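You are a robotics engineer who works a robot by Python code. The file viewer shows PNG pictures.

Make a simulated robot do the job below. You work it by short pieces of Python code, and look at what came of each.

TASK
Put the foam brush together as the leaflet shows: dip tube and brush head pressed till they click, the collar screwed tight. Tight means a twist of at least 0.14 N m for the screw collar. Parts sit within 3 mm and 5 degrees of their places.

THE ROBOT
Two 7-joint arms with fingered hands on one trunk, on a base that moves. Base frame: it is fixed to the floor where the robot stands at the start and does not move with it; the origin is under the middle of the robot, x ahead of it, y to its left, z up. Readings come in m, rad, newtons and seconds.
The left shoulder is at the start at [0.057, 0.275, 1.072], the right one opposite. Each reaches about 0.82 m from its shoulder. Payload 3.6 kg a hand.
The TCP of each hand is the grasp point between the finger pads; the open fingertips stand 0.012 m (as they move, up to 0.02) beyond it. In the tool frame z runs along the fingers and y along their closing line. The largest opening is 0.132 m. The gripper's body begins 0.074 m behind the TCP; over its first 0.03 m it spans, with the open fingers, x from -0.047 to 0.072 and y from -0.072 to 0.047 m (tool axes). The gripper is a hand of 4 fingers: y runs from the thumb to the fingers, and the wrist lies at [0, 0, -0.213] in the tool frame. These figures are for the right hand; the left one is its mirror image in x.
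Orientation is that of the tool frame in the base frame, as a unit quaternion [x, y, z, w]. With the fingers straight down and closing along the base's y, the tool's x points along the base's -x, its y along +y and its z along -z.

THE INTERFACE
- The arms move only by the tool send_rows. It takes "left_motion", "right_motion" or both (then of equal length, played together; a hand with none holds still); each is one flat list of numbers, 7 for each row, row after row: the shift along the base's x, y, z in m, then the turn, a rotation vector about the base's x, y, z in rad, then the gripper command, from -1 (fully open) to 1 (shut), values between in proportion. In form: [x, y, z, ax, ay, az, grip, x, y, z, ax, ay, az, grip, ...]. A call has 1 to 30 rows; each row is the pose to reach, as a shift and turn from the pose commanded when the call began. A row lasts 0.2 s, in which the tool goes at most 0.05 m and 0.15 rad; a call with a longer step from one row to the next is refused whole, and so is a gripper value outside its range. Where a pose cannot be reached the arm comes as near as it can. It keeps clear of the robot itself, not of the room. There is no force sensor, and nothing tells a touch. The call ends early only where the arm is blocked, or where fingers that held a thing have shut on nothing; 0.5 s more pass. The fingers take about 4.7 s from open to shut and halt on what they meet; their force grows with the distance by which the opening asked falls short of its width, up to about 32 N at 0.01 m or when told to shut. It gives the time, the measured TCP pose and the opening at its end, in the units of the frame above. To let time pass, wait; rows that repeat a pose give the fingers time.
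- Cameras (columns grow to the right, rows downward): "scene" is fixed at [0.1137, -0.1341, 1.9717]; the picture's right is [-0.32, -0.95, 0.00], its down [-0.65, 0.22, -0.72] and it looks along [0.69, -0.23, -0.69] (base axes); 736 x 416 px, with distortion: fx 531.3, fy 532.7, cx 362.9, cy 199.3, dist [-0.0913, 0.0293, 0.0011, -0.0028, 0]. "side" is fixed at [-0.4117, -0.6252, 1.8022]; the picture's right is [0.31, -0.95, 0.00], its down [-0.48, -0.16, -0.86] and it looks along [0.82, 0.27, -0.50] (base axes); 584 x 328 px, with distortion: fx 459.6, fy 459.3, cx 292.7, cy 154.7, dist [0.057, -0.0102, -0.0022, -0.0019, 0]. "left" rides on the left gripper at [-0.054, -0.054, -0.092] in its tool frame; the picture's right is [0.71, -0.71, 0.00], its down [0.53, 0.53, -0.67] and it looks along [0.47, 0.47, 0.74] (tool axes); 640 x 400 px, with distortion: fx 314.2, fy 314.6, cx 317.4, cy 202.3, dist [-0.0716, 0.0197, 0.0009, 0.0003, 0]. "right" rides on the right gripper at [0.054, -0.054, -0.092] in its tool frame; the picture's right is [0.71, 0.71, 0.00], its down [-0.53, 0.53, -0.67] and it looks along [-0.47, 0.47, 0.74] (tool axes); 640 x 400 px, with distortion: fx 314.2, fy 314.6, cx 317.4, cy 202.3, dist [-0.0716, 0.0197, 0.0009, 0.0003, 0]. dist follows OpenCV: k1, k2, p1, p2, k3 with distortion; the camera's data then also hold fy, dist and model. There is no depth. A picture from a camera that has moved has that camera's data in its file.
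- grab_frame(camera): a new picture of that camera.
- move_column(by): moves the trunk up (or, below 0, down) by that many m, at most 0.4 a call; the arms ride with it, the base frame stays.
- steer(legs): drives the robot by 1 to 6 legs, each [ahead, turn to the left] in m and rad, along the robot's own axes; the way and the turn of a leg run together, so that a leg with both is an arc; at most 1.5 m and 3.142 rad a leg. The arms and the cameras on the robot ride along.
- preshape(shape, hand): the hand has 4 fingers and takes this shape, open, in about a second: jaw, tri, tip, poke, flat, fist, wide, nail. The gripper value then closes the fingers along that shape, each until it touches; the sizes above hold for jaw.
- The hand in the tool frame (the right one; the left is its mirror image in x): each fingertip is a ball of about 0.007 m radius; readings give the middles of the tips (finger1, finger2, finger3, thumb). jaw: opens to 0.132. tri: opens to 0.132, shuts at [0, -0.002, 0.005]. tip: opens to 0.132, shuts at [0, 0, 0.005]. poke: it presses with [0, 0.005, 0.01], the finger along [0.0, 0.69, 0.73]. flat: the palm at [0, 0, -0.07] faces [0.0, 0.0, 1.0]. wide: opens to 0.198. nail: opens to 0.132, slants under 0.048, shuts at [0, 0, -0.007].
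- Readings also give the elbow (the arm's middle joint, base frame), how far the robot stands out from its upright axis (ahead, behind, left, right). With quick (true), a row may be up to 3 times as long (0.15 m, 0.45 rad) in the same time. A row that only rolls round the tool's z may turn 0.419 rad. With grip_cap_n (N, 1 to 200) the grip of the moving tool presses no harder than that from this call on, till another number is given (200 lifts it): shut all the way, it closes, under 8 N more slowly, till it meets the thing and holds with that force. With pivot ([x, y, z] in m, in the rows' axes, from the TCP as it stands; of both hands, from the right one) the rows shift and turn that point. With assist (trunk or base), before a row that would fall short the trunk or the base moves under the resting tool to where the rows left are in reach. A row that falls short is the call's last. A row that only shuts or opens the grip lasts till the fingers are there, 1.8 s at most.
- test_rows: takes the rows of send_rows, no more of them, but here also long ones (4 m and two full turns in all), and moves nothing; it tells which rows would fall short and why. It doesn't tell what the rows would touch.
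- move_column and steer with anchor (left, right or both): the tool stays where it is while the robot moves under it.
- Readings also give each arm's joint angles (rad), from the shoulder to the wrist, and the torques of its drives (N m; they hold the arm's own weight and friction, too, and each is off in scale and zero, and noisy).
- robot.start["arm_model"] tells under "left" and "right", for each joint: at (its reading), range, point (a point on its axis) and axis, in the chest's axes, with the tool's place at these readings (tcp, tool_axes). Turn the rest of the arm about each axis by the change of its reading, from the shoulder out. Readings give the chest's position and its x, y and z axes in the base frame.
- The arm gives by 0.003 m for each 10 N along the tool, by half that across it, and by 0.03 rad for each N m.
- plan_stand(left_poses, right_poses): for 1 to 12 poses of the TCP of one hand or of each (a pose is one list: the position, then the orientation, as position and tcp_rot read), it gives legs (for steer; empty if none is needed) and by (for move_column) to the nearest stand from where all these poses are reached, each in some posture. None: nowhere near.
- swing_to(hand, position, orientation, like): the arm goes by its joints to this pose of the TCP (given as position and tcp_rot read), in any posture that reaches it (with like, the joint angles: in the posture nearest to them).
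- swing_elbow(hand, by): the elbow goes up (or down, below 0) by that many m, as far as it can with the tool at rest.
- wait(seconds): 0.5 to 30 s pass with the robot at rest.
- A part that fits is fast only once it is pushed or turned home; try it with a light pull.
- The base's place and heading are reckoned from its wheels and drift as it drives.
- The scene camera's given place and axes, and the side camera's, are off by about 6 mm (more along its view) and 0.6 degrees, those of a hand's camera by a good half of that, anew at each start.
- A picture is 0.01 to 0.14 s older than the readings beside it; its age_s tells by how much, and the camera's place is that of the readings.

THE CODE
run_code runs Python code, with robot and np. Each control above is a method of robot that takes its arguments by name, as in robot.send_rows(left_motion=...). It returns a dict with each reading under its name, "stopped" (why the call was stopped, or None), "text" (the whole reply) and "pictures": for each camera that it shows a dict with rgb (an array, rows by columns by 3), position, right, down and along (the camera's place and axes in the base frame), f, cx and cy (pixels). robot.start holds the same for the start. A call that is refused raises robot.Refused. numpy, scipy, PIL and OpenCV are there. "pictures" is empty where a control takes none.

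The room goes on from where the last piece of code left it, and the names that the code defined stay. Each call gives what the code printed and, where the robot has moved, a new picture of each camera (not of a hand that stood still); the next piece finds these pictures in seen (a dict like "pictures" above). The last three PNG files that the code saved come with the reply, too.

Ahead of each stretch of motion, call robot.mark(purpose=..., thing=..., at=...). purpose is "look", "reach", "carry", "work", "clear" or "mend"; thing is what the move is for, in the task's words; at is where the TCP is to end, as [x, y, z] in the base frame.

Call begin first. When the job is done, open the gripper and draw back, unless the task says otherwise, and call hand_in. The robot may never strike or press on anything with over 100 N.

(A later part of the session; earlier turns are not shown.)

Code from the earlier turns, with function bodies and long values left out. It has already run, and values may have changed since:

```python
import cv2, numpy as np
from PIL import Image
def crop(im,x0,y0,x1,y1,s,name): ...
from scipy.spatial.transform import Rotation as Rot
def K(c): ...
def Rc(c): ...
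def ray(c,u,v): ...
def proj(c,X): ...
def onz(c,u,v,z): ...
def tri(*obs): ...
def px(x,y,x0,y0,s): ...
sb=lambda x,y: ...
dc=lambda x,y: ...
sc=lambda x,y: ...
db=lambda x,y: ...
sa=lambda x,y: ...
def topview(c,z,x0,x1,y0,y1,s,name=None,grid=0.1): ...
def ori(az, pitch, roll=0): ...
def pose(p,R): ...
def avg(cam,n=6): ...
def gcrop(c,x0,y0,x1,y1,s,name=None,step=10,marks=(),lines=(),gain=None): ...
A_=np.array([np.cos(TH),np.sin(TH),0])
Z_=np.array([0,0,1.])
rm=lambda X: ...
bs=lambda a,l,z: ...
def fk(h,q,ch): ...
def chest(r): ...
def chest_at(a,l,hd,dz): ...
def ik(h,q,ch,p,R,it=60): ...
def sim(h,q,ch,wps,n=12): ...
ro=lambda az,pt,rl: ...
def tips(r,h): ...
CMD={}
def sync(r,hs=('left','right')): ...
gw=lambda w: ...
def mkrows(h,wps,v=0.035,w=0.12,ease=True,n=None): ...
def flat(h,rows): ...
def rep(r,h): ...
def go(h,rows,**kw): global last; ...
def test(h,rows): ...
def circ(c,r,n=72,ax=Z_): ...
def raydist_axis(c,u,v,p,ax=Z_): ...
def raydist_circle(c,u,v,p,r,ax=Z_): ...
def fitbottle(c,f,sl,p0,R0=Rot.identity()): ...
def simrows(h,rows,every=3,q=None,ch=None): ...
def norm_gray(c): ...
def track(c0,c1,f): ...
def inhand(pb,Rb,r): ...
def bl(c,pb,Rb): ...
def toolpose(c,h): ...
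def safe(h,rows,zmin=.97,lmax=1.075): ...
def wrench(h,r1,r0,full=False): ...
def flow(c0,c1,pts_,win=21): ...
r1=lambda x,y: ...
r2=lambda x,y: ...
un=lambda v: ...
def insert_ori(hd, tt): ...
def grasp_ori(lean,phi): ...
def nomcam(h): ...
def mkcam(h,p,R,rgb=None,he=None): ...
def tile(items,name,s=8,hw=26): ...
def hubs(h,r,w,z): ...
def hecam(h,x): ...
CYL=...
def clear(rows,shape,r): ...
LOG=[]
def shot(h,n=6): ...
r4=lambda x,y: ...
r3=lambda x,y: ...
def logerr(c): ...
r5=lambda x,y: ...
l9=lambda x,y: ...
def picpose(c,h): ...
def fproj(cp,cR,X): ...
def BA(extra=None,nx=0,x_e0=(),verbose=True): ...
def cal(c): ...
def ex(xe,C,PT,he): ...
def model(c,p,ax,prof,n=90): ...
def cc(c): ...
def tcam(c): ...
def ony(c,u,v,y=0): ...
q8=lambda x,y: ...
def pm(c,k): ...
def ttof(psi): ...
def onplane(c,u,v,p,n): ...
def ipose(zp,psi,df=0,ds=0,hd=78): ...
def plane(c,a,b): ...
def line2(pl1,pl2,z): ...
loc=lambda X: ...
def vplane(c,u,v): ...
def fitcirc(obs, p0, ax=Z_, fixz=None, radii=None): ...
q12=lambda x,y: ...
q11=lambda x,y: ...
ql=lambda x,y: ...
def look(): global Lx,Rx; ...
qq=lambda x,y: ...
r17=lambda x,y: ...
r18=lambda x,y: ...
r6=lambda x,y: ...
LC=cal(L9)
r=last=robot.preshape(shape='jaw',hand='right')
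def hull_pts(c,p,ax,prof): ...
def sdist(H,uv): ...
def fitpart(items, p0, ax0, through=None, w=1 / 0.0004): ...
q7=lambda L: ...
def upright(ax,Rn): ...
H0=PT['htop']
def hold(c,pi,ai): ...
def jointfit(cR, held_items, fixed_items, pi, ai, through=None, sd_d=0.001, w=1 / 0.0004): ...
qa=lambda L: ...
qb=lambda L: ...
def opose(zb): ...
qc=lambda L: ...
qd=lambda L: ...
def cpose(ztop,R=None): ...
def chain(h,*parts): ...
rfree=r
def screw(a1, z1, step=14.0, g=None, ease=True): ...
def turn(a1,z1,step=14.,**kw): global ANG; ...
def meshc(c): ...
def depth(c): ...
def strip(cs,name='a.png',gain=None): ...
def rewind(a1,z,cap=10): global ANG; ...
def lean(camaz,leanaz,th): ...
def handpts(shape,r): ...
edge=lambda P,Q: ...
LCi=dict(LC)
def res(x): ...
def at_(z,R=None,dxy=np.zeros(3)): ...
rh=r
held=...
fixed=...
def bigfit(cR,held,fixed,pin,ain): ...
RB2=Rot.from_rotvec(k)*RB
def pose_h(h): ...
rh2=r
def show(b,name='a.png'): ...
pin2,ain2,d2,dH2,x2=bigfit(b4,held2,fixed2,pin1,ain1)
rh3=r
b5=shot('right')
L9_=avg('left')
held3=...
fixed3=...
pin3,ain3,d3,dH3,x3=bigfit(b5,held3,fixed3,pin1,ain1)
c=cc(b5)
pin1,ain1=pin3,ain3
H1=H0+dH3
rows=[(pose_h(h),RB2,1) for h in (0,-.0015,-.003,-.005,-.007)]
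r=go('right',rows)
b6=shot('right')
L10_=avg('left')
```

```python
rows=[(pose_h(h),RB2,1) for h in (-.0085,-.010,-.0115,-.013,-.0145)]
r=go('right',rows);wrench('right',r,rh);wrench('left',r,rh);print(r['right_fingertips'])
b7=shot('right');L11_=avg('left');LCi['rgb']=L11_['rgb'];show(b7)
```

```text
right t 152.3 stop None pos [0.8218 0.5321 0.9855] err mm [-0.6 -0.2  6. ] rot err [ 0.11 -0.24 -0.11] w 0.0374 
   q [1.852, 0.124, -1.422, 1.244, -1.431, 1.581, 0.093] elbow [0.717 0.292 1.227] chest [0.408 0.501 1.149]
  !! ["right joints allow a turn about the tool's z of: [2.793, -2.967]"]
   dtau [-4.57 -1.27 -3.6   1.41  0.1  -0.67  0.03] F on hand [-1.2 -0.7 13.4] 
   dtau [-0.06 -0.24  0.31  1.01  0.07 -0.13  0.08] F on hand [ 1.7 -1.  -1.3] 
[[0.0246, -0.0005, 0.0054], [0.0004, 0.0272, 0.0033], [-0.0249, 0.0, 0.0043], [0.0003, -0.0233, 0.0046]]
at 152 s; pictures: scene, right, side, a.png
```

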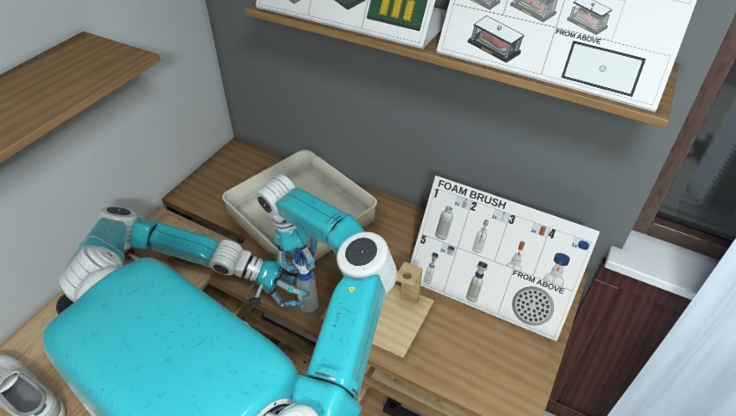

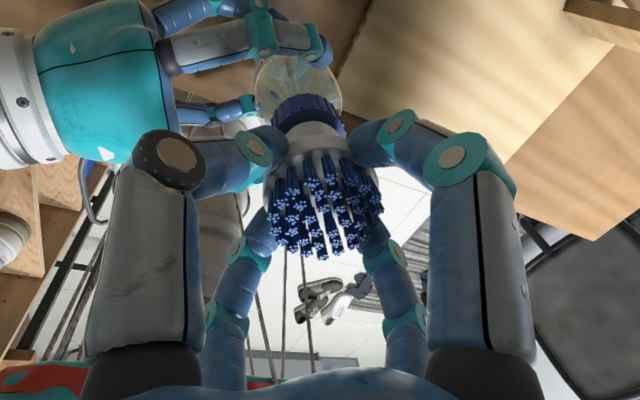

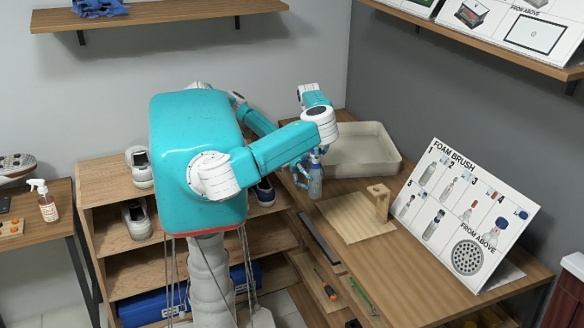

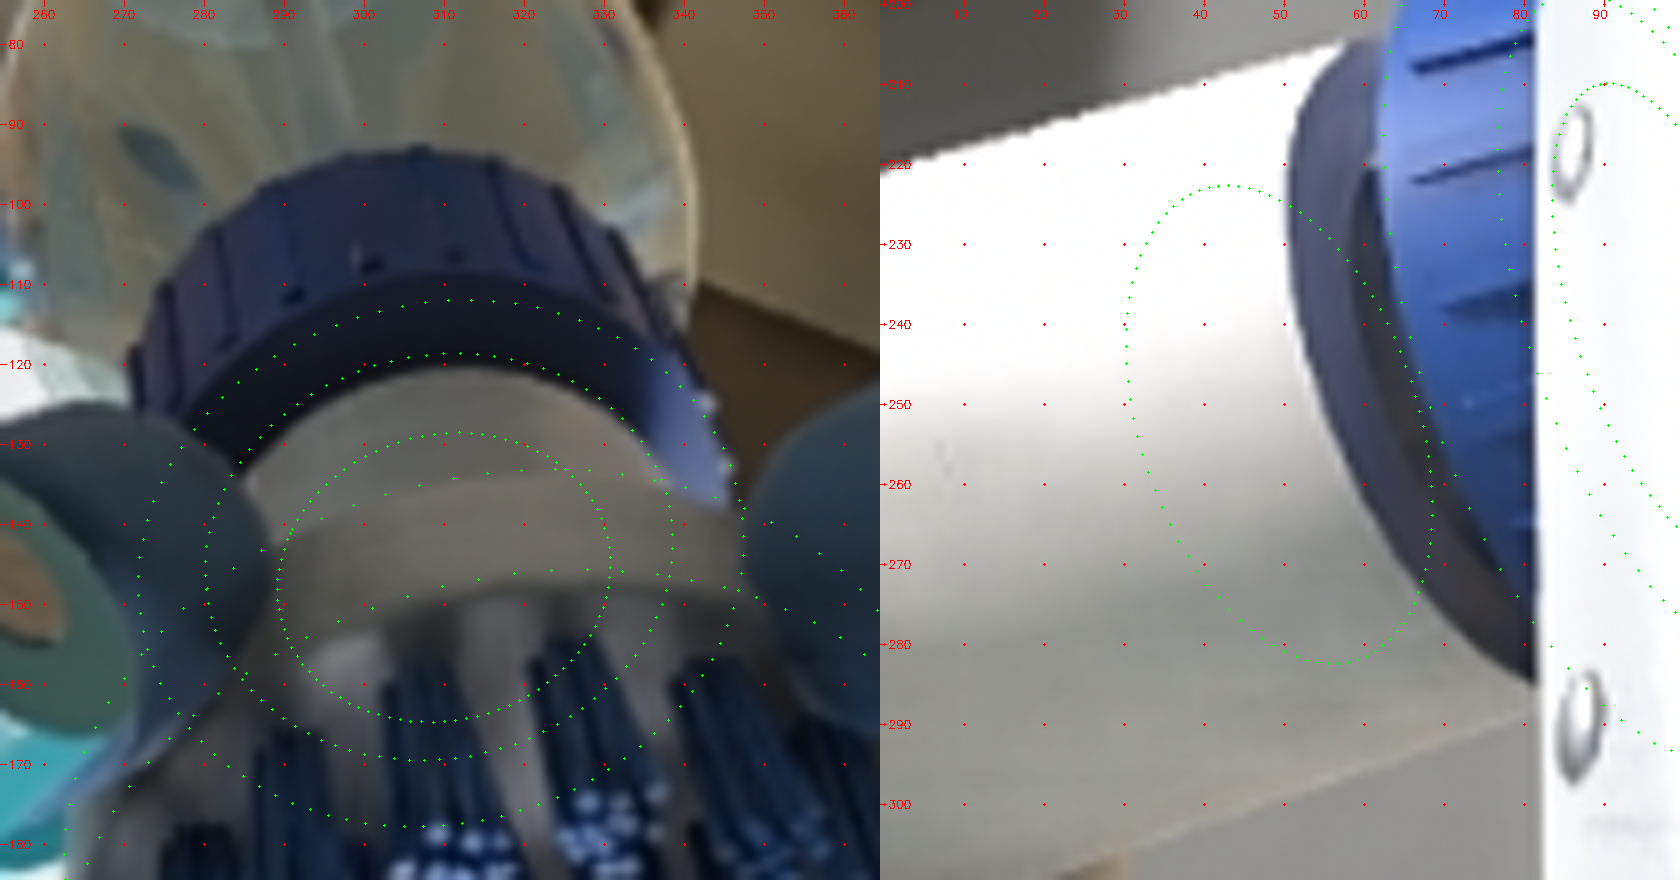

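```python
rows=[(pose_h(h),RB2,1) for h in (-.016,-.0175,-.019,-.020)]
r=go('right',rows);wrench('right',r,rh);wrench('left',r,rh);print(r['right_fingertips'])
b8=shot('right');L12_=avg('left');LCi['rgb']=L12_['rgb'];show(b8)
for h in np.arange(-.006,-.014,-.001): print(round(h*1e3), model(LC,H1+Z_*h,Z_,[(0,.0137)])[0][:,0].min().round(1))
```

```text
right t 153.6 stop None pos [0.8217 0.5335 0.9813] err mm [-0.7  1.2  7.3] rot err [ 0.12 -0.23 -0.05] w 0.0377 
   q [1.845, 0.122, -1.426, 1.246, -1.438, 1.573, 0.094] elbow [0.716 0.292 1.224] chest [0.408 0.501 1.149]
  !! ["right joints allow a turn about the tool's z of: [2.793, -2.967]"]
   dtau [-5.63 -2.28 -4.75  0.94  0.13 -0.82  0.04] F on hand [-1.7 -0.9 17.3] 
   dtau [ 0.34 -0.45 -0.05  1.16  0.03 -0.2   0.04] F on hand [ 1.7 -0.  -1.2] 
[[0.0246, -0.0005, 0.0054], [0.0004, 0.0272, 0.0033], [-0.0249, 0.0, 0.0043], [0.0003, -0.0233, 0.0046]]
-6 44.1
-7 48.0
-8 51.8
-9 55.6
-10 59.4
-11 63.2
-12 67.0
-13 70.8
at 154 s; pictures: scene, right, side, a.png
```

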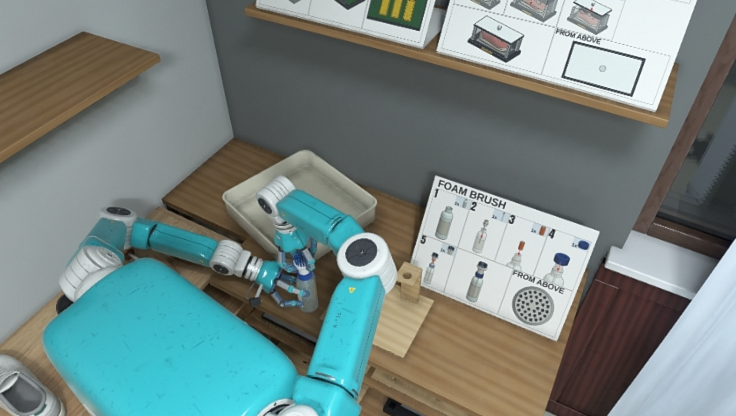

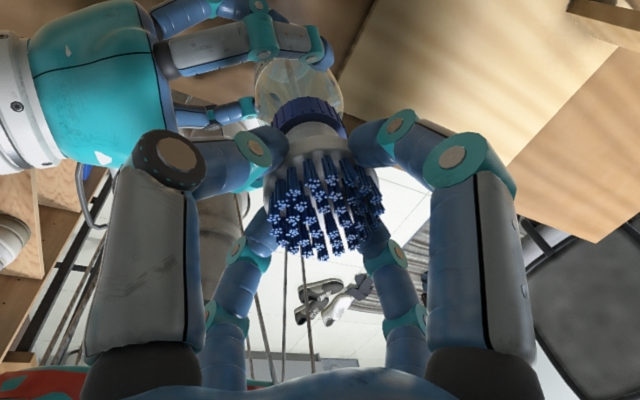

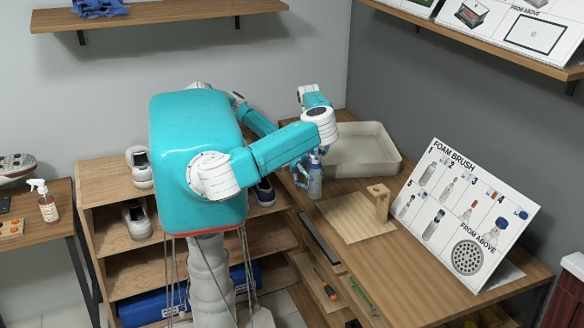

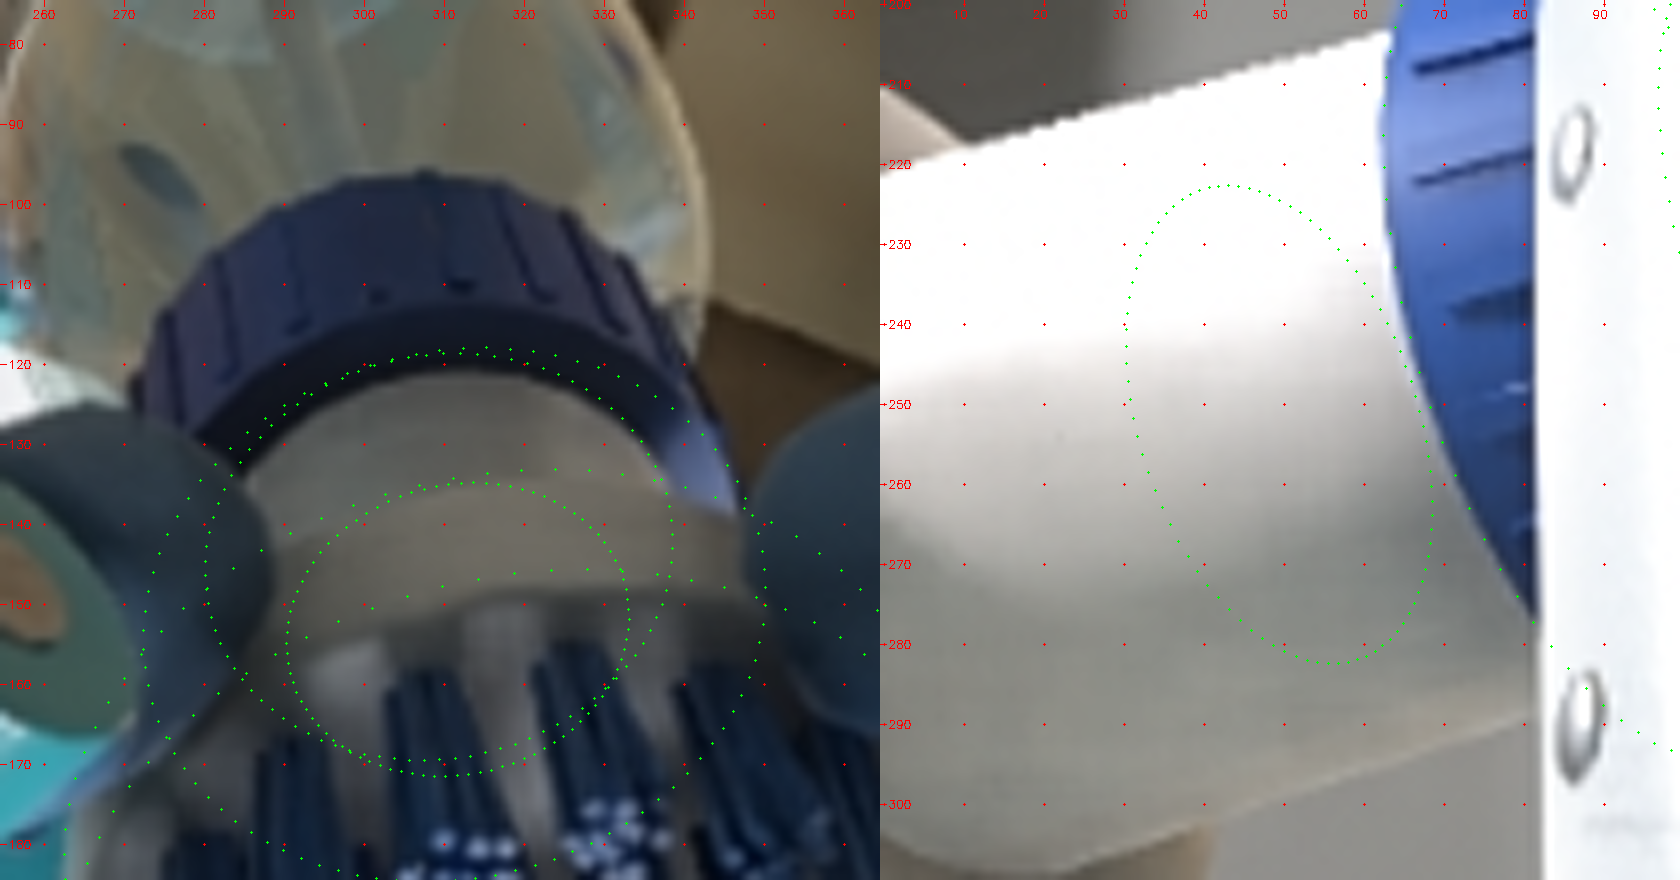

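```python
rows=[(pose_h(h),RB2,1) for h in (-.0215,-.023,-.024)]
r=go('right',rows);wrench('right',r,rh);wrench('left',r,rh);print(r['right_fingertips'])
b9=shot('right');L13_=avg('left')
Image.fromarray(np.hstack([gcrop(L,0,190,90,350,7,None,10) for L in (L12_,L13_)])).save('a.png')
Image.fromarray(np.hstack([gcrop(L,265,85,355,165,10,None,10,gain=(0,170)) for L in (b8,b9)])).save('b.png')
```

```text
right t 154.7 stop None pos [0.8218 0.534  0.9814] err mm [-0.6  1.7 11.4] rot err [ 0.15 -0.34 -0.04] w 0.0379 
   q [1.845, 0.12, -1.428, 1.246, -1.44, 1.573, 0.096] elbow [0.716 0.289 1.222] chest [0.408 0.501 1.149]
  !! ["right joints allow a turn about the tool's z of: [2.793, -2.967]"]
   dtau [-7.94 -3.58 -6.58  1.73  0.21 -1.16  0.05] F on hand [-2.1 -1.4 24.4] 
   dtau [ 0.15 -1.01 -0.31  1.47  0.1  -0.25  0.01] F on hand [ 2.4  1.  -0.9] 
[[0.0246, -0.0005, 0.0054], [0.0004, 0.0272, 0.0033], [-0.0249, 0.0, 0.0043], [0.0003, -0.0233, 0.0046]]
at 155 s; pictures: scene, side, a.png, b.png
```

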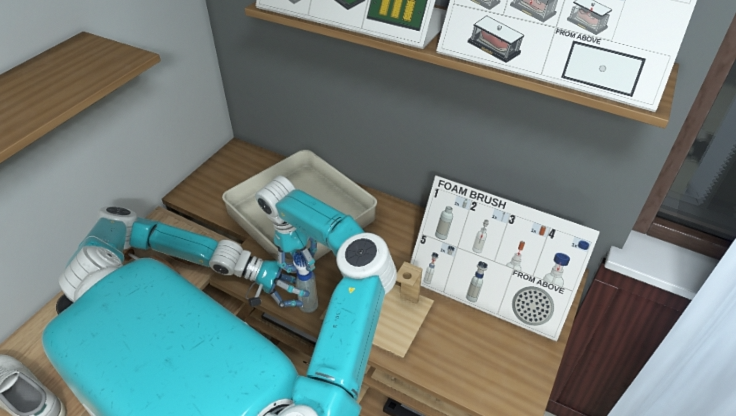

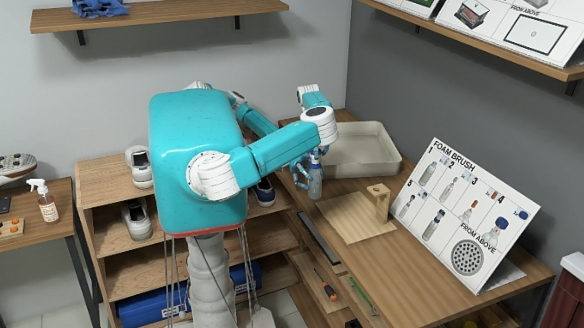

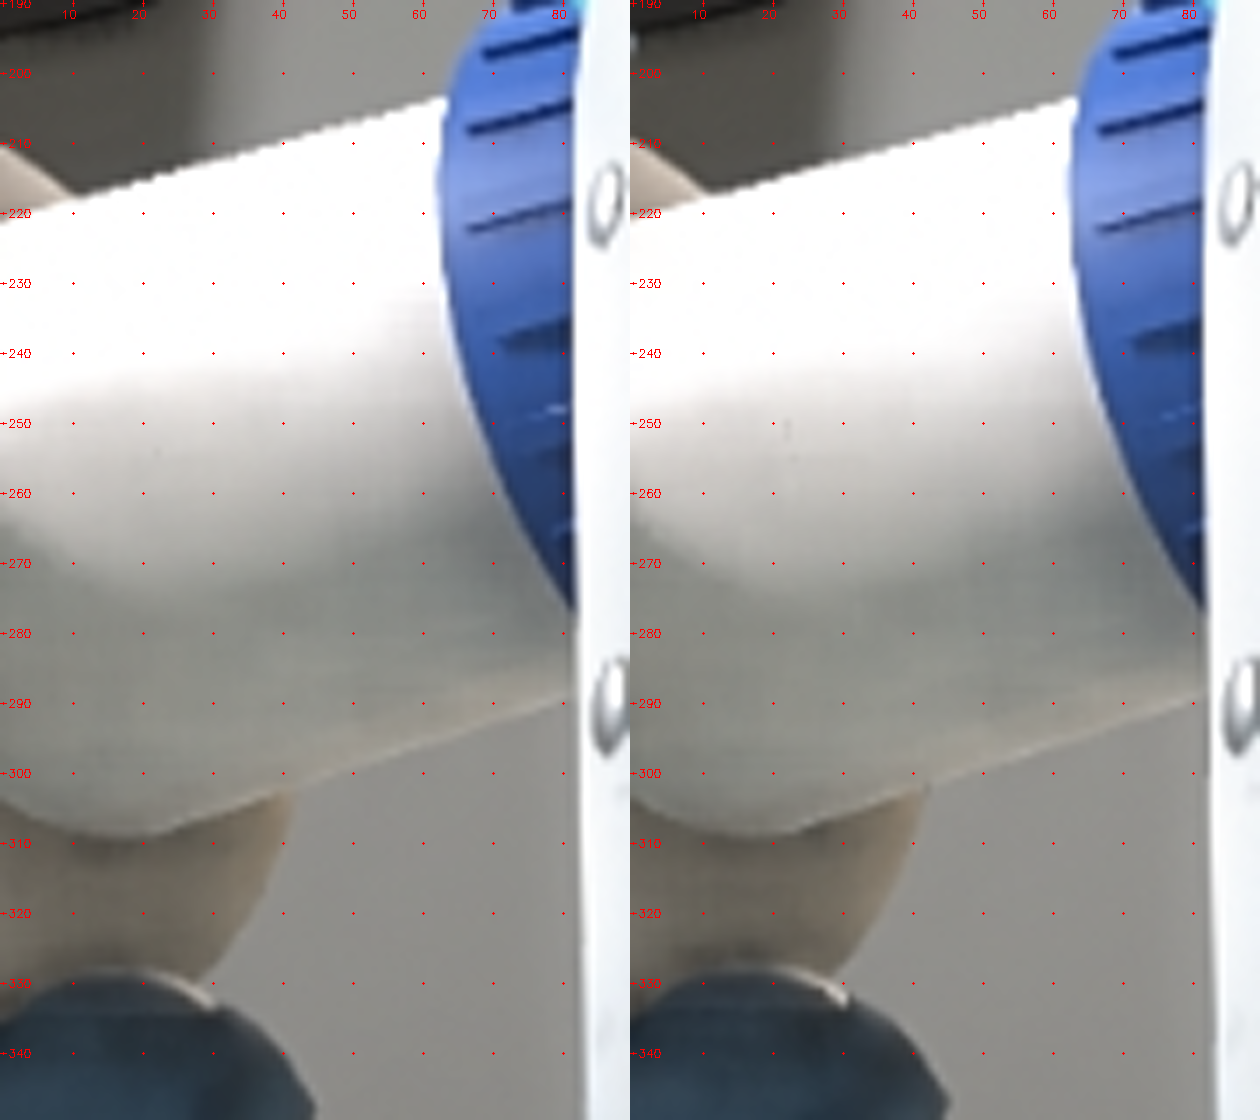

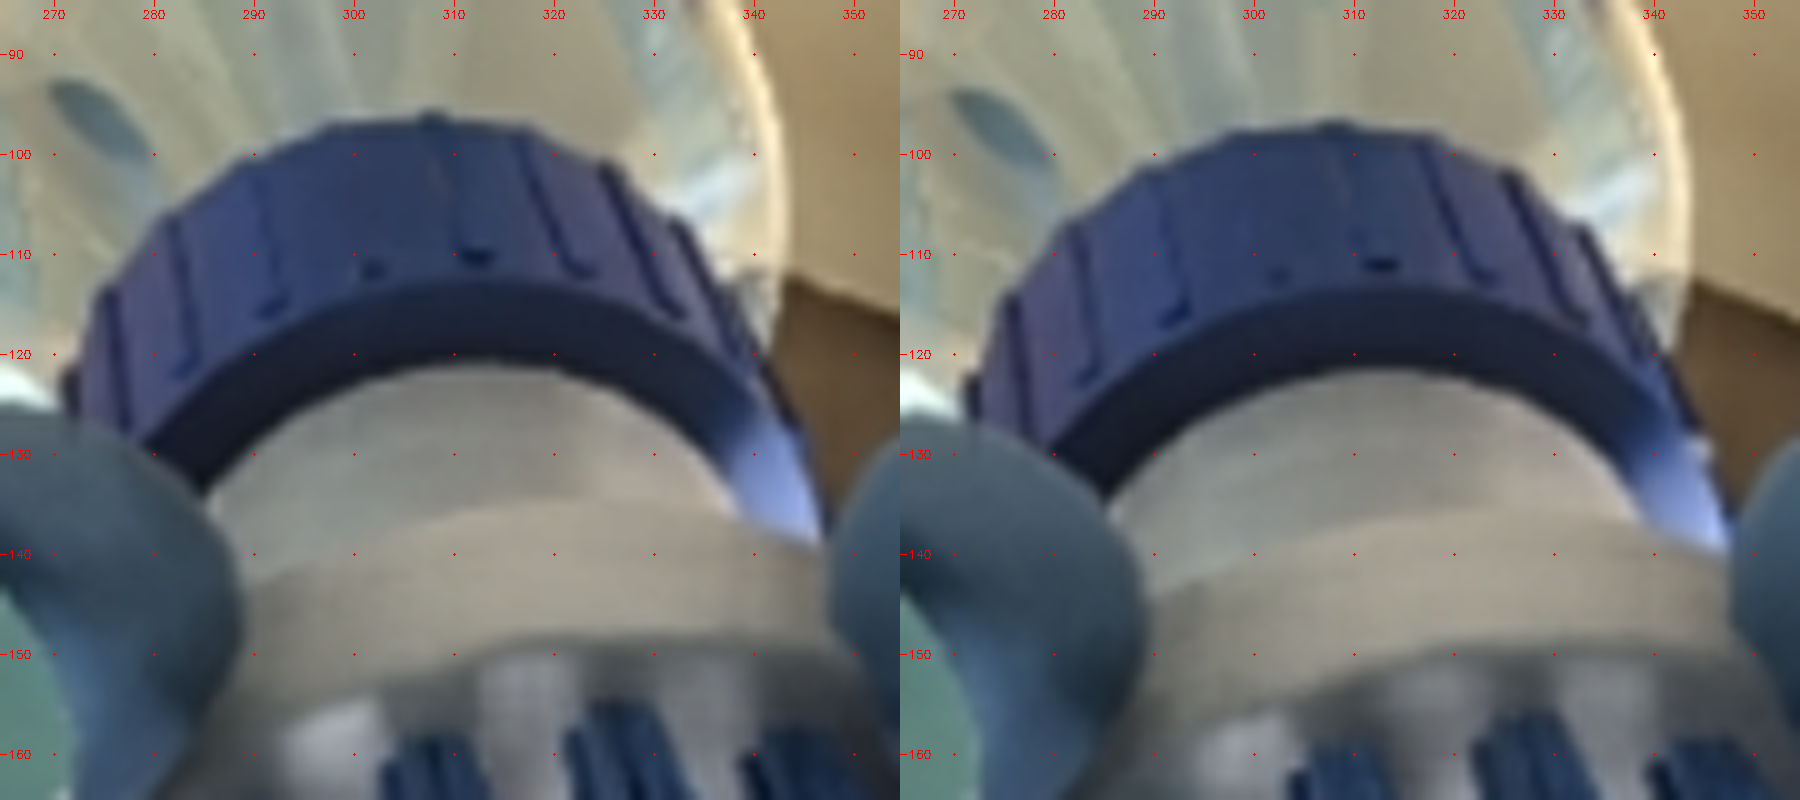

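```python
import io,contextlib
for i,L in enumerate(LOG):
    if L.get('h')!='right':continue
    q=rm(L['cmd'][0])
    if np.linalg.norm(q[:2]-rm(H0)[:2])<.03:
        with contextlib.redirect_stdout(io.StringIO()):F=wrench('right',L['r'],rh if L['r']['t']>140 else rfree)
        print(i,L['r']['t'],'cmd z',q[2].round(4),'meas',L['r']['right_position'][2],'Fz',F[2].round(1),'w',L['r']['right_width'])
print(flow(L12_,L13_,[(40,303),(11,217),(66,208),(67,222)],win=13))
```

```text
5 49.8 cmd z 1.0992 meas 1.0999 Fz -2.1 w 0.0159
7 52.5 cmd z 1.0376 meas 1.0372 Fz -0.9 w 0.0159
9 54.6 cmd z 1.0148 meas 1.0138 Fz -1.5 w 0.016
11 56.3 cmd z 0.9792 meas 0.9772 Fz -1.9 w 0.016
13 58.4 cmd z 0.9562 meas 0.9563 Fz -0.5 w 0.0164
15 60.1 cmd z 0.9502 meas 0.9515 Fz 0.9 w 0.0151
17 61.6 cmd z 0.9462 meas 0.9508 Fz 6.1 w 0.0161
20 64.8 cmd z 0.9557 meas 0.9533 Fz -8.4 w 0.0158
22 66.5 cmd z 0.9522 meas 0.9525 Fz -1.6 w 0.0413
29 82.1 cmd z 0.9844 meas 0.9849 Fz -0.1 w 0.0108
31 84.0 cmd z 0.9734 meas 0.9736 Fz -0.5 w 0.0108
33 85.5 cmd z 0.973 meas 0.9738 Fz -0.7 w 0.0237
38 94.0 cmd z 0.9809 meas 0.9814 Fz -0.0 w 0.0306
40 96.8 cmd z 0.951 meas 0.9515 Fz 3.1 w 0.0306
42 99.3 cmd z 0.9495 meas 0.9518 Fz 4.0 w 0.0307
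44 102.2 cmd z 0.9483 meas 0.95 Fz 3.6 w 0.0307
46 108.3 cmd z 0.9482 meas 0.9476 Fz -0.2 w 0.0302
47 111.0 cmd z 0.9465 meas 0.9487 Fz 0.7 w 0.0303
48 113.5 cmd z 0.945 meas 0.9451 Fz -1.6 w 0.0305
50 119.6 cmd z 0.9453 meas 0.9449 Fz -0.1 w 0.0293
51 122.5 cmd z 0.9431 meas 0.9427 Fz 0.3 w 0.0297
52 124.8 cmd z 0.9418 meas 0.9419 Fz 0.5 w 0.0297
54 124.8 cmd z 0.9418 meas 0.9419 Fz 0.5 w 0.0297
55 130.9 cmd z 0.9424 meas 0.942 Fz -0.1 w 0.0301
56 133.0 cmd z 0.9414 meas 0.9413 Fz -1.9 w 0.0302
57 134.7 cmd z 0.941 meas 0.9424 Fz 0.1 w 0.0299
58 136.2 cmd z 0.941 meas 0.9404 Fz 0.1 w 0.0443
62 146.5 cmd z 1.0143 meas 1.0131 Fz -0.0 w 0.0368
63 148.4 cmd z 0.998 meas 0.998 Fz -1.5 w 0.0368
64 149.3 cmd z 0.9956 meas 0.9954 Fz -0.3 w 0.0369
65 150.8 cmd z 0.987 meas 0.9902 Fz 4.5 w 0.0369
66 152.3 cmd z 0.9795 meas 0.9855 Fz 13.4 w 0.0374
67 153.6 cmd z 0.974 meas 0.9813 Fz 17.3 w 0.0377
68 154.7 cmd z 0.97 meas 0.9814 Fz 24.4 w 0.0379
[[-0.4852  0.1094]
 [ 0.7326 -0.3572]
 [ 0.1675  0.0367]
 [ 0.1831  0.0983]]
at 155 s; pictures: none, as the robot has not moved
```

```python
rows=[(pose_h(h),RB2,1) for h in (-.021,-.017,-.013,-.010,-.0075,-.0055)]
r=go('right',rows);wrench('right',r,rh);wrench('left',r,rh);print(r['right_fingertips'],r['left_position'],rh['left_position'])
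b10=shot('right');L14_=avg('left')
Image.fromarray(np.hstack([gcrop(L,0,190,90,350,7,None,10) for L in (L13_,L14_)])).save('a.png')
Image.fromarray(np.hstack([gcrop(L,265,85,355,165,10,None,10,gain=(0,170)) for L in (b9,b10)])).save('b.png')
print(flow(L13_,L14_,[(40,303),(11,217),(66,208),(67,222),(370,200),(315,195),(410,40)],win=13))
```

```text
right t 156.4 stop None pos [0.8214 0.5326 0.9853] err mm [-1.   0.3 -3.2] rot err [ 0.19 -0.08  0.04] w 0.0371 
   q [1.854, 0.127, -1.421, 1.25, -1.429, 1.581, 0.093] elbow [0.714 0.292 1.224] chest [0.41  0.5   1.149]
  !! ["right joints allow a turn about the tool's z of: [2.967, -2.967]"]
   dtau [ 4.02  0.83  2.83 -0.13 -0.06  0.25  0.06] F on hand [  1.   -0.6 -10.3] 
   dtau [-0.67  0.73 -1.4  -1.    0.08  0.67  0.03] F on hand [ 0.  -0.6  3.1] 
[[0.0246, -0.0005, 0.0054], [-0.0003, 0.0268, 0.0049], [-0.0249, 0.0, 0.0043], [0.0003, -0.0233, 0.0046]] [0.9446, -0.2527, 0.8704] [0.9462, -0.2532, 0.8688]
[[-4.9256  1.9329]
 [-1.2051  0.1695]
 [-1.0202  0.6152]
 [-0.8863  0.7923]
 [-0.2689 -0.4041]
 [-0.4537 -0.1817]
 [ 6.5674  1.3447]]
at 156 s; pictures: scene, right, side, a.png, b.png
```

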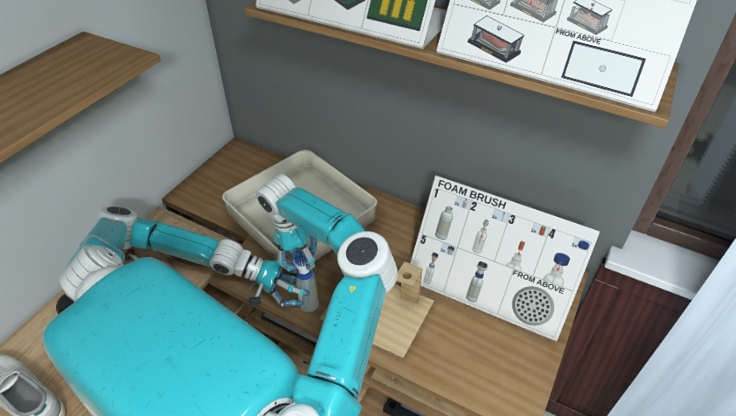

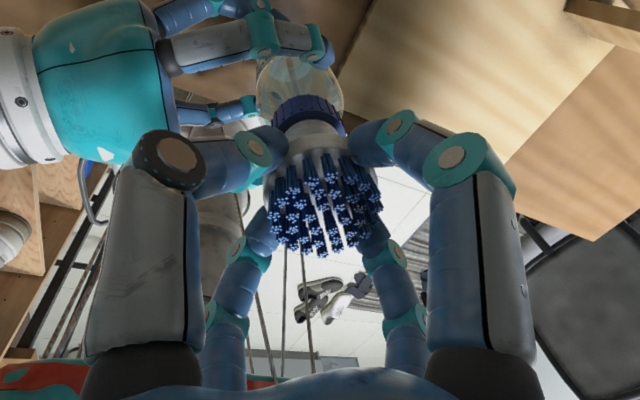

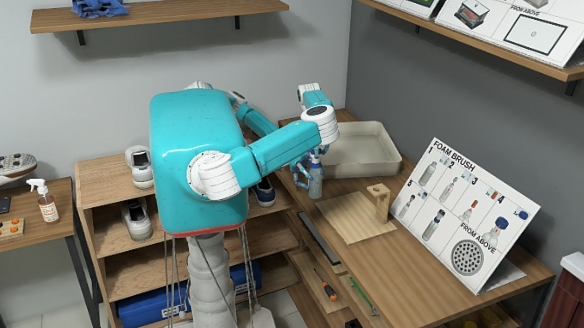

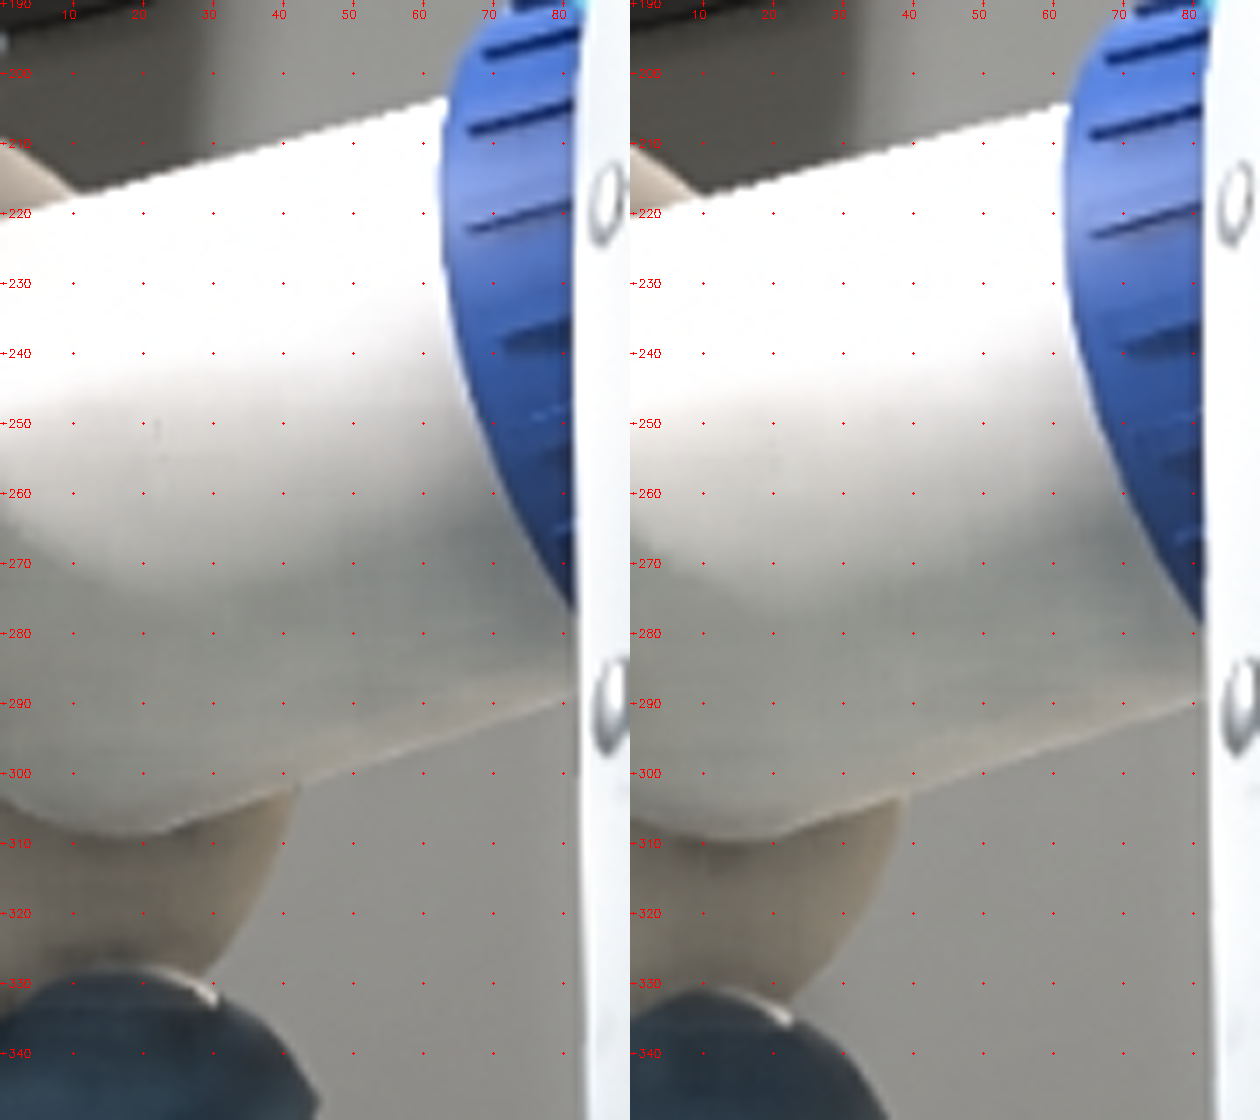

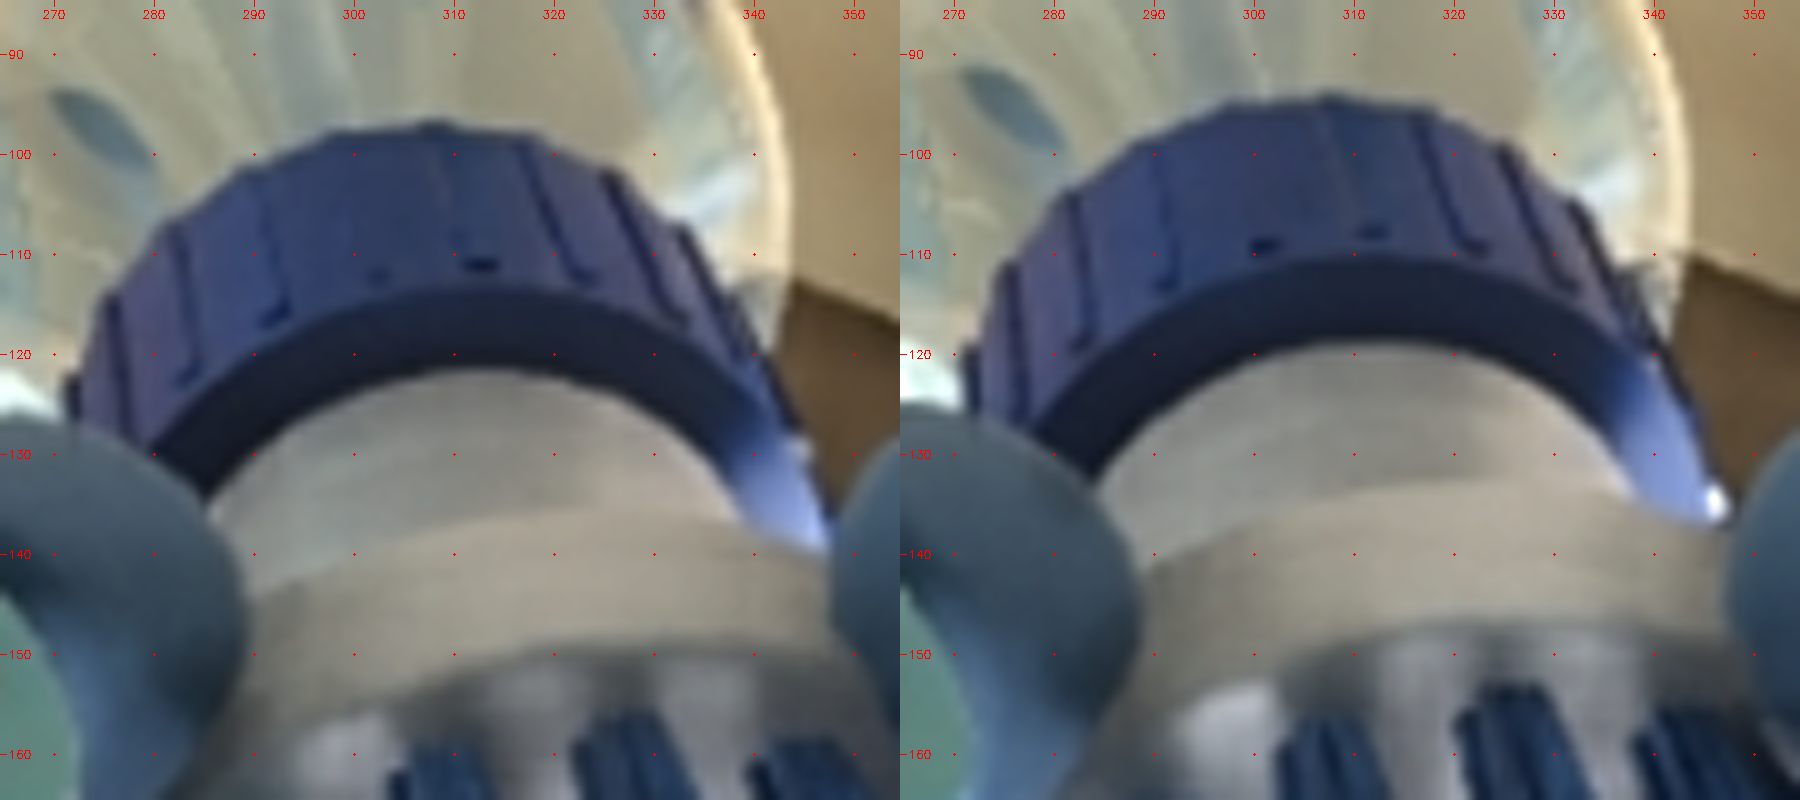

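```python
pL,RL,_=CMD['left'];zL=RL.apply([0,0,1]);print(rm(zL),last['left_joint angles'],last['left_fingertips'])
print(robot.start['arm_model']['left']['range'])
P_=fk('left',last['left_joint angles'],chest(last))[0];print([rm(x).round(3) for x in P_])
for nm,wps in {'back':[(pL-zL*.07,RL,0)],
 'backup':[(pL-zL*.035+Z_*.005,RL,0),(pL-zL*.07+Z_*.05,RL,0)],
 'backup2':[(pL-zL*.035+Z_*.005,RL,0),(pL-zL*.08+Z_*.07+A_*.02,ro(-80,28,45),0)],
 'backup3':[(pL-zL*.035+Z_*.008,ro(-74,25,45),0),(pL-zL*.085+Z_*.06+A_*.015,ro(-80,35,45),0)]}.items():
    rows=mkrows('left',[(a,b,1) for a,b,_ in wps],v=.015);print(nm);simrows('left',rows,every=3);safe('left',rows)
```

```text
[ 0.2911 -0.8814 -0.372 ] [0.623, 0.993, -1.1, 2.084, -2.335, 0.223, -2.208] [[-0.0377, 0.0, 0.0033], [0.0007, 0.0352, 0.0051], [0.0348, -0.0003, 0.0043], [-0.0001, -0.0359, 0.0041]]
[[-1.15192, 2.96706], [-0.40143, 2.56563], [-2.56563, 2.56563], [0.03491, 2.51327], [-2.86234, 2.86234], [-2.00713, 2.00713], [-3.00197, 3.00197]]
[array([0.456, 0.711, 1.15 ]), array([0.476, 0.776, 1.153]), array([0.525, 0.845, 1.114]), array([0.659, 0.985, 1.01 ]), array([0.706, 0.907, 0.98 ]), array([0.76 , 0.721, 0.95 ]), array([0.775, 0.672, 0.93 ]), array([0.821, 0.532, 0.872])]
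back
2 [0.812 0.56  0.877] [ 0.6   1.1  -1.11  2.14 -2.31  0.18 -2.21] e 0.000 elb [0.647 1.008 1.03 ] wr [0.75  0.747 0.956]
5 [0.801 0.592 0.891] [ 0.62  1.24 -1.15  2.22 -2.27  0.09 -2.21] e 0.000 elb [0.634 1.032 1.067] wr [0.739 0.78  0.97 ]
6 [0.8   0.597 0.893] [ 0.62  1.26 -1.15  2.22 -2.27  0.08 -2.21] e 0.000 elb [0.632 1.035 1.072] wr [0.737 0.784 0.972]
elbow zmin 1.012 lmax 1.035 lmin 0.990 err 0.0002
backup
2 [0.811 0.561 0.88 ] [ 0.61  1.11 -1.1   2.15 -2.31  0.18 -2.21] e 0.000 elb [0.646 1.009 1.033] wr [0.749 0.749 0.96 ]
5 [0.803 0.586 0.912] [ 0.64  1.25 -1.1   2.25 -2.25  0.15 -2.18] e 0.000 elb [0.637 1.031 1.072] wr [0.741 0.774 0.991]
8 [0.8   0.597 0.943] [ 0.69  1.34 -1.1   2.32 -2.19  0.14 -2.16] e 0.000 elb [0.633 1.042 1.102] wr [0.737 0.784 1.022]
elbow zmin 1.012 lmax 1.042 lmin 0.991 err 0.0002
backup2
2 [0.811 0.56  0.88 ] [ 0.6   1.1  -1.1   2.15 -2.31  0.19 -2.21] e 0.000 elb [0.646 1.009 1.031] wr [0.748 0.748 0.959]
5 [0.81  0.585 0.909] [ 0.88  1.28 -1.36  2.21 -2.13  0.06 -2.24] e 0.000 elb [0.666 1.022 1.11 ] wr [0.759 0.772 0.996]
8 [0.814 0.602 0.949] [ 1.53  1.37 -1.99  2.23 -2.14 -0.17 -2.04] e 0.000 elb [0.689 1.001 1.221] wr [0.776 0.788 1.046]
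10 [0.817 0.606 0.966] [ 1.72  1.36 -2.16  2.22 -2.23 -0.23 -1.9 ] e 0.000 elb [0.69  0.99  1.253] wr [0.784 0.791 1.066]
elbow zmin 1.012 lmax 1.022 lmin 0.990 err 0.0002
backup3
2 [0.811 0.558 0.881] [ 0.68  1.12 -1.16  2.15 -2.26  0.2  -2.21] e 0.000 elb [0.659 1.006 1.046] wr [0.755 0.744 0.968]
5 [0.81  0.584 0.908] [ 0.98  1.29 -1.42  2.22 -2.02  0.12 -2.29] e 0.000 elb [0.676 1.016 1.125] wr [0.764 0.765 1.01 ]
8 [0.81  0.604 0.944] [ 1.75  1.3  -2.21  2.25 -1.89 -0.15 -2.21] e 0.000 elb [0.701 0.978 1.257] wr [0.776 0.779 1.06 ]
10 [0.81  0.61  0.958] [ 1.95  1.27 -2.4   2.25 -2.   -0.22 -2.05] e 0.000 elb [0.699 0.962 1.292] wr [0.78  0.782 1.08 ]
elbow zmin 1.014 lmax 1.016 lmin 0.962 err 0.0002
at 156 s; pictures: none, as the robot has not moved
```

```python
r=go('right',[(pose_h(h),RB2,1) for h in (-.008,-.011,-.013)]);wrench('right',r,rh)
gL=gw(.096);pE=pL-zL*.08+Z_*.028
robot.mark(purpose='clear',thing='bottle',at=[float(x) for x in pE])
CMD['left'][2]=gL
rows=[(pL,RL,gL)]+mkrows('left',[(pL-zL*.035+Z_*.005,RL,gL),(pE,RL,gL)],v=.016)
assert safe('left',rows)
r=go('left',rows);wrench('right',r,rh)
l1=shot('left');Image.fromarray(np.asarray(l1['rgb'])).resize((1280,800)).save('a.png')
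```

```text
right t 157.5 stop None pos [0.8223 0.5319 0.9838] err mm [-0.1 -0.4  2.8] rot err [ 0.22 -0.19  0.05] w 0.0369 
   q [1.847, 0.127, -1.424, 1.253, -1.435, 1.574, 0.096] elbow [0.717 0.29  1.223] chest [0.41  0.5   1.149]
  !! ["right joints allow a turn about the tool's z of: [2.793, -2.967]"]
   dtau [-0.45 -0.2  -0.75  0.65  0.13 -0.03  0.01] F on hand [0.5 0.1 2. ] 
elbow zmin 1.009 lmax 1.044 lmin 0.986 err 0.0001
left t 160.9 stop None pos [0.7978 0.6054 0.925 ] err mm [ 1.1 -0.1  0.7] rot err [-0.01  0.11 -0.05] w 0.0951 
   q [0.691, 1.354, -1.161, 2.295, -2.196, 0.079, -2.192] elbow [0.629 1.045 1.105] chest [0.41  0.5   1.149]
  !! ["left joints allow a turn about the tool's z of: [1.396, -5.934]"]
   dtau [-0.81 -0.65 -0.93  0.45  0.07 -0.06  0.01] F on hand [0.1 0.1 2.9]
at 161 s; pictures: scene, right, left, side, a.png
```

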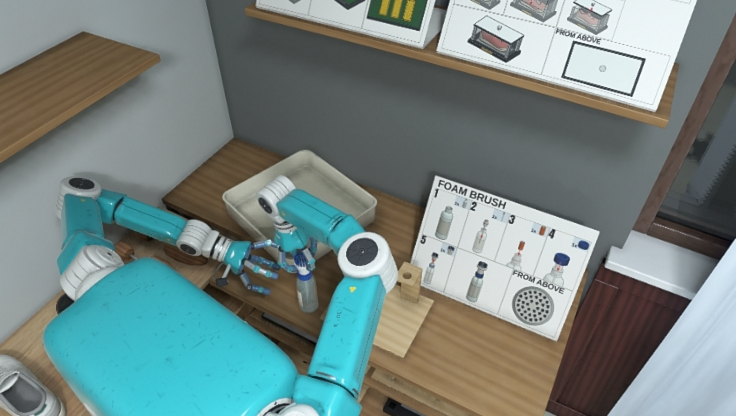

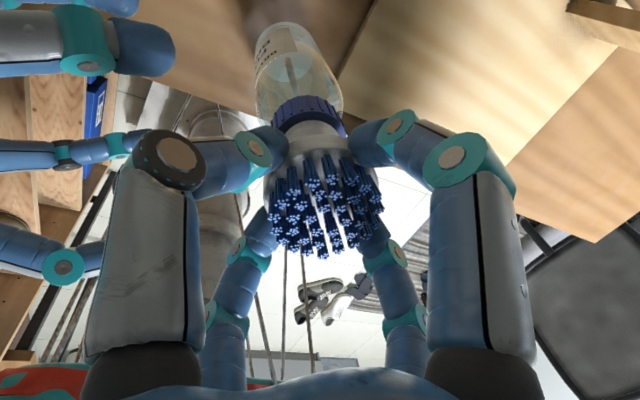

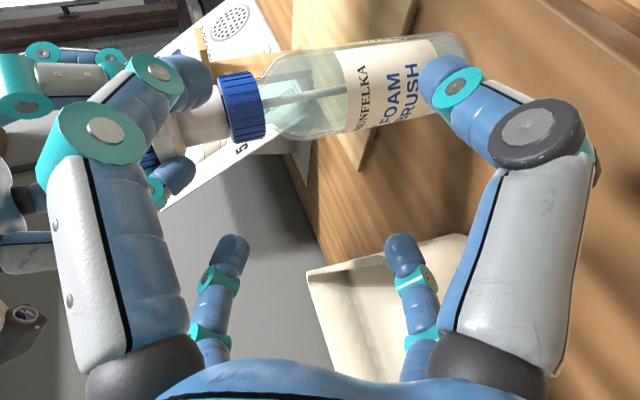

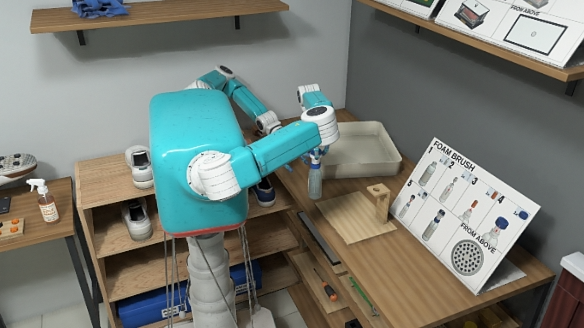

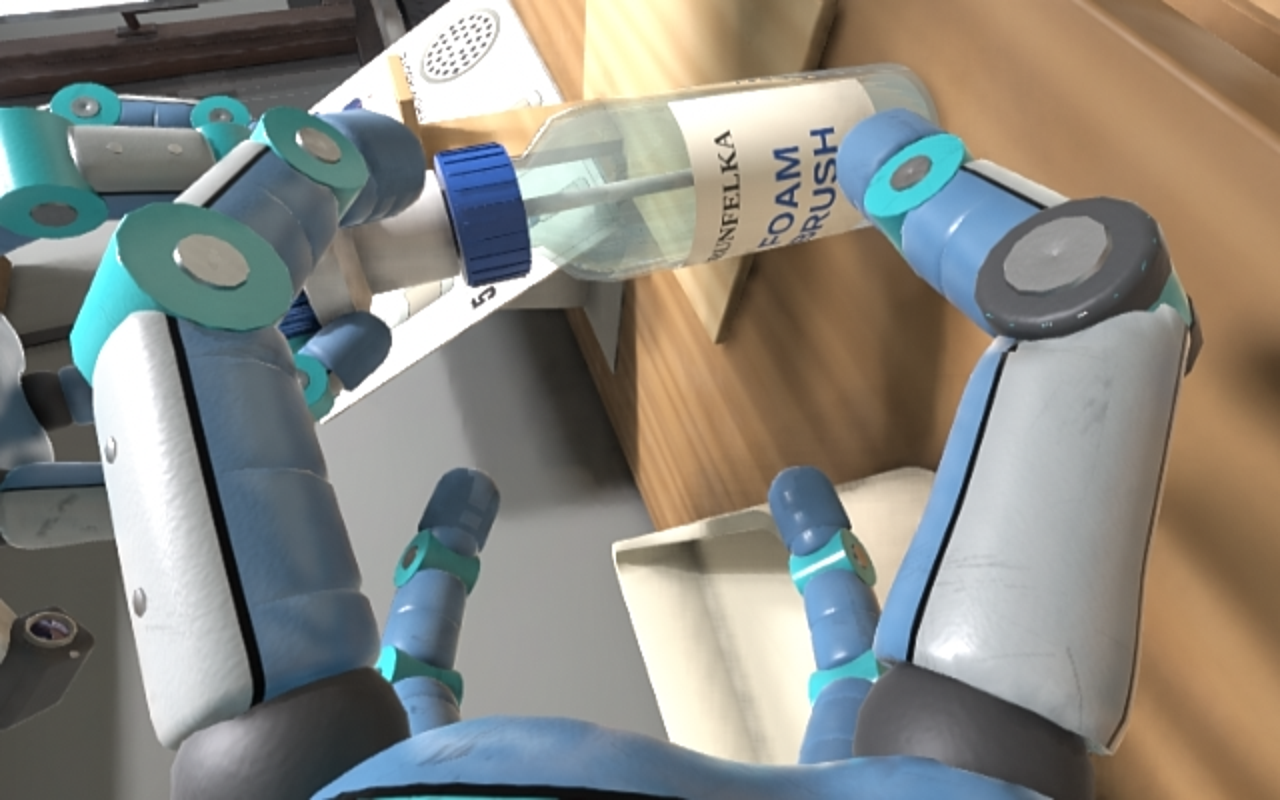

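```python
p,R,_=CMD['right'];g=gw(.064)
tipsL=np.array(last['left_position'])+Rot.from_quat(last['left_tcp_rot']).apply(last['left_fingertips'])
H=handpts('jaw',.039);X=p+R.apply(H[:,:3]);print('to left tips',min((np.linalg.norm(X-t,axis=1)-H[:,3]-.008).min() for t in tipsL))
pE=p+bs(-.005,-.05,.095)
CYL['brush']=[tuple(rm(H1)[:2]),.022,.97,.997]
CMD['right'][2]=g
rows=[(p,R,g)]+mkrows('right',[(p+Z_*.04,R,g),(p+bs(0,-.012,.075),R,gw(.075)),(pE,R,gw(.088))],v=.018)
clear(rows,'jaw',.039);simrows('right',rows,every=4)
robot.mark(purpose='clear',thing='brush head',at=[float(x) for x in pE])
r=go('right',rows)
l2=shot('left');f1=shot('right');sd=avg('side');sc=avg('scene')
gcrop(l2,120,10,480,190,5,'a.png',50)
Image.fromarray(np.hstack([gcrop(sd,285,130,345,210,11,None,50),gcrop(sc,275,240,335,320,11,None,50),gcrop(sc,450,240,510,320,11,None,50)])).save('b.png')
```

```text
to left tips 0.016622144770678794
clear mm {'bottle': (54.5, 0, 72), 'neck': (20.8, 0, 24), 'collar': (27.4, 0, 48), 'brush': (7.9, 0, 24)}
3 [0.822 0.532 1.016] [ 1.89  0.14 -1.39  1.23 -1.4   1.62  0.07] e 0.000 elb [0.713 0.292 1.241] wr [0.809 0.564 1.226]
7 [0.82  0.502 1.07 ] [ 1.95  0.26 -1.33  1.31 -1.34  1.7   0.06] e 0.000 elb [0.711 0.261 1.271] wr [0.807 0.534 1.28 ]
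9 [0.817 0.482 1.076] [ 1.94  0.33 -1.32  1.39 -1.33  1.71  0.07] e 0.000 elb [0.711 0.241 1.276] wr [0.804 0.515 1.286]
right t 164.1 stop None pos [0.8175 0.4821 1.0745] err mm [ 0.1 -0.1 -1.5] rot err [ 0.22 -0.19  0.05] w 0.0863 
   q [1.941, 0.335, -1.321, 1.398, -1.33, 1.705, 0.077] elbow [0.71  0.241 1.275] chest [0.41  0.5   1.149]
  !! ["right joints allow a turn about the tool's z of: [3.316, -2.967]"]
at 164 s; pictures: scene, right, side, a.png, b.png
```

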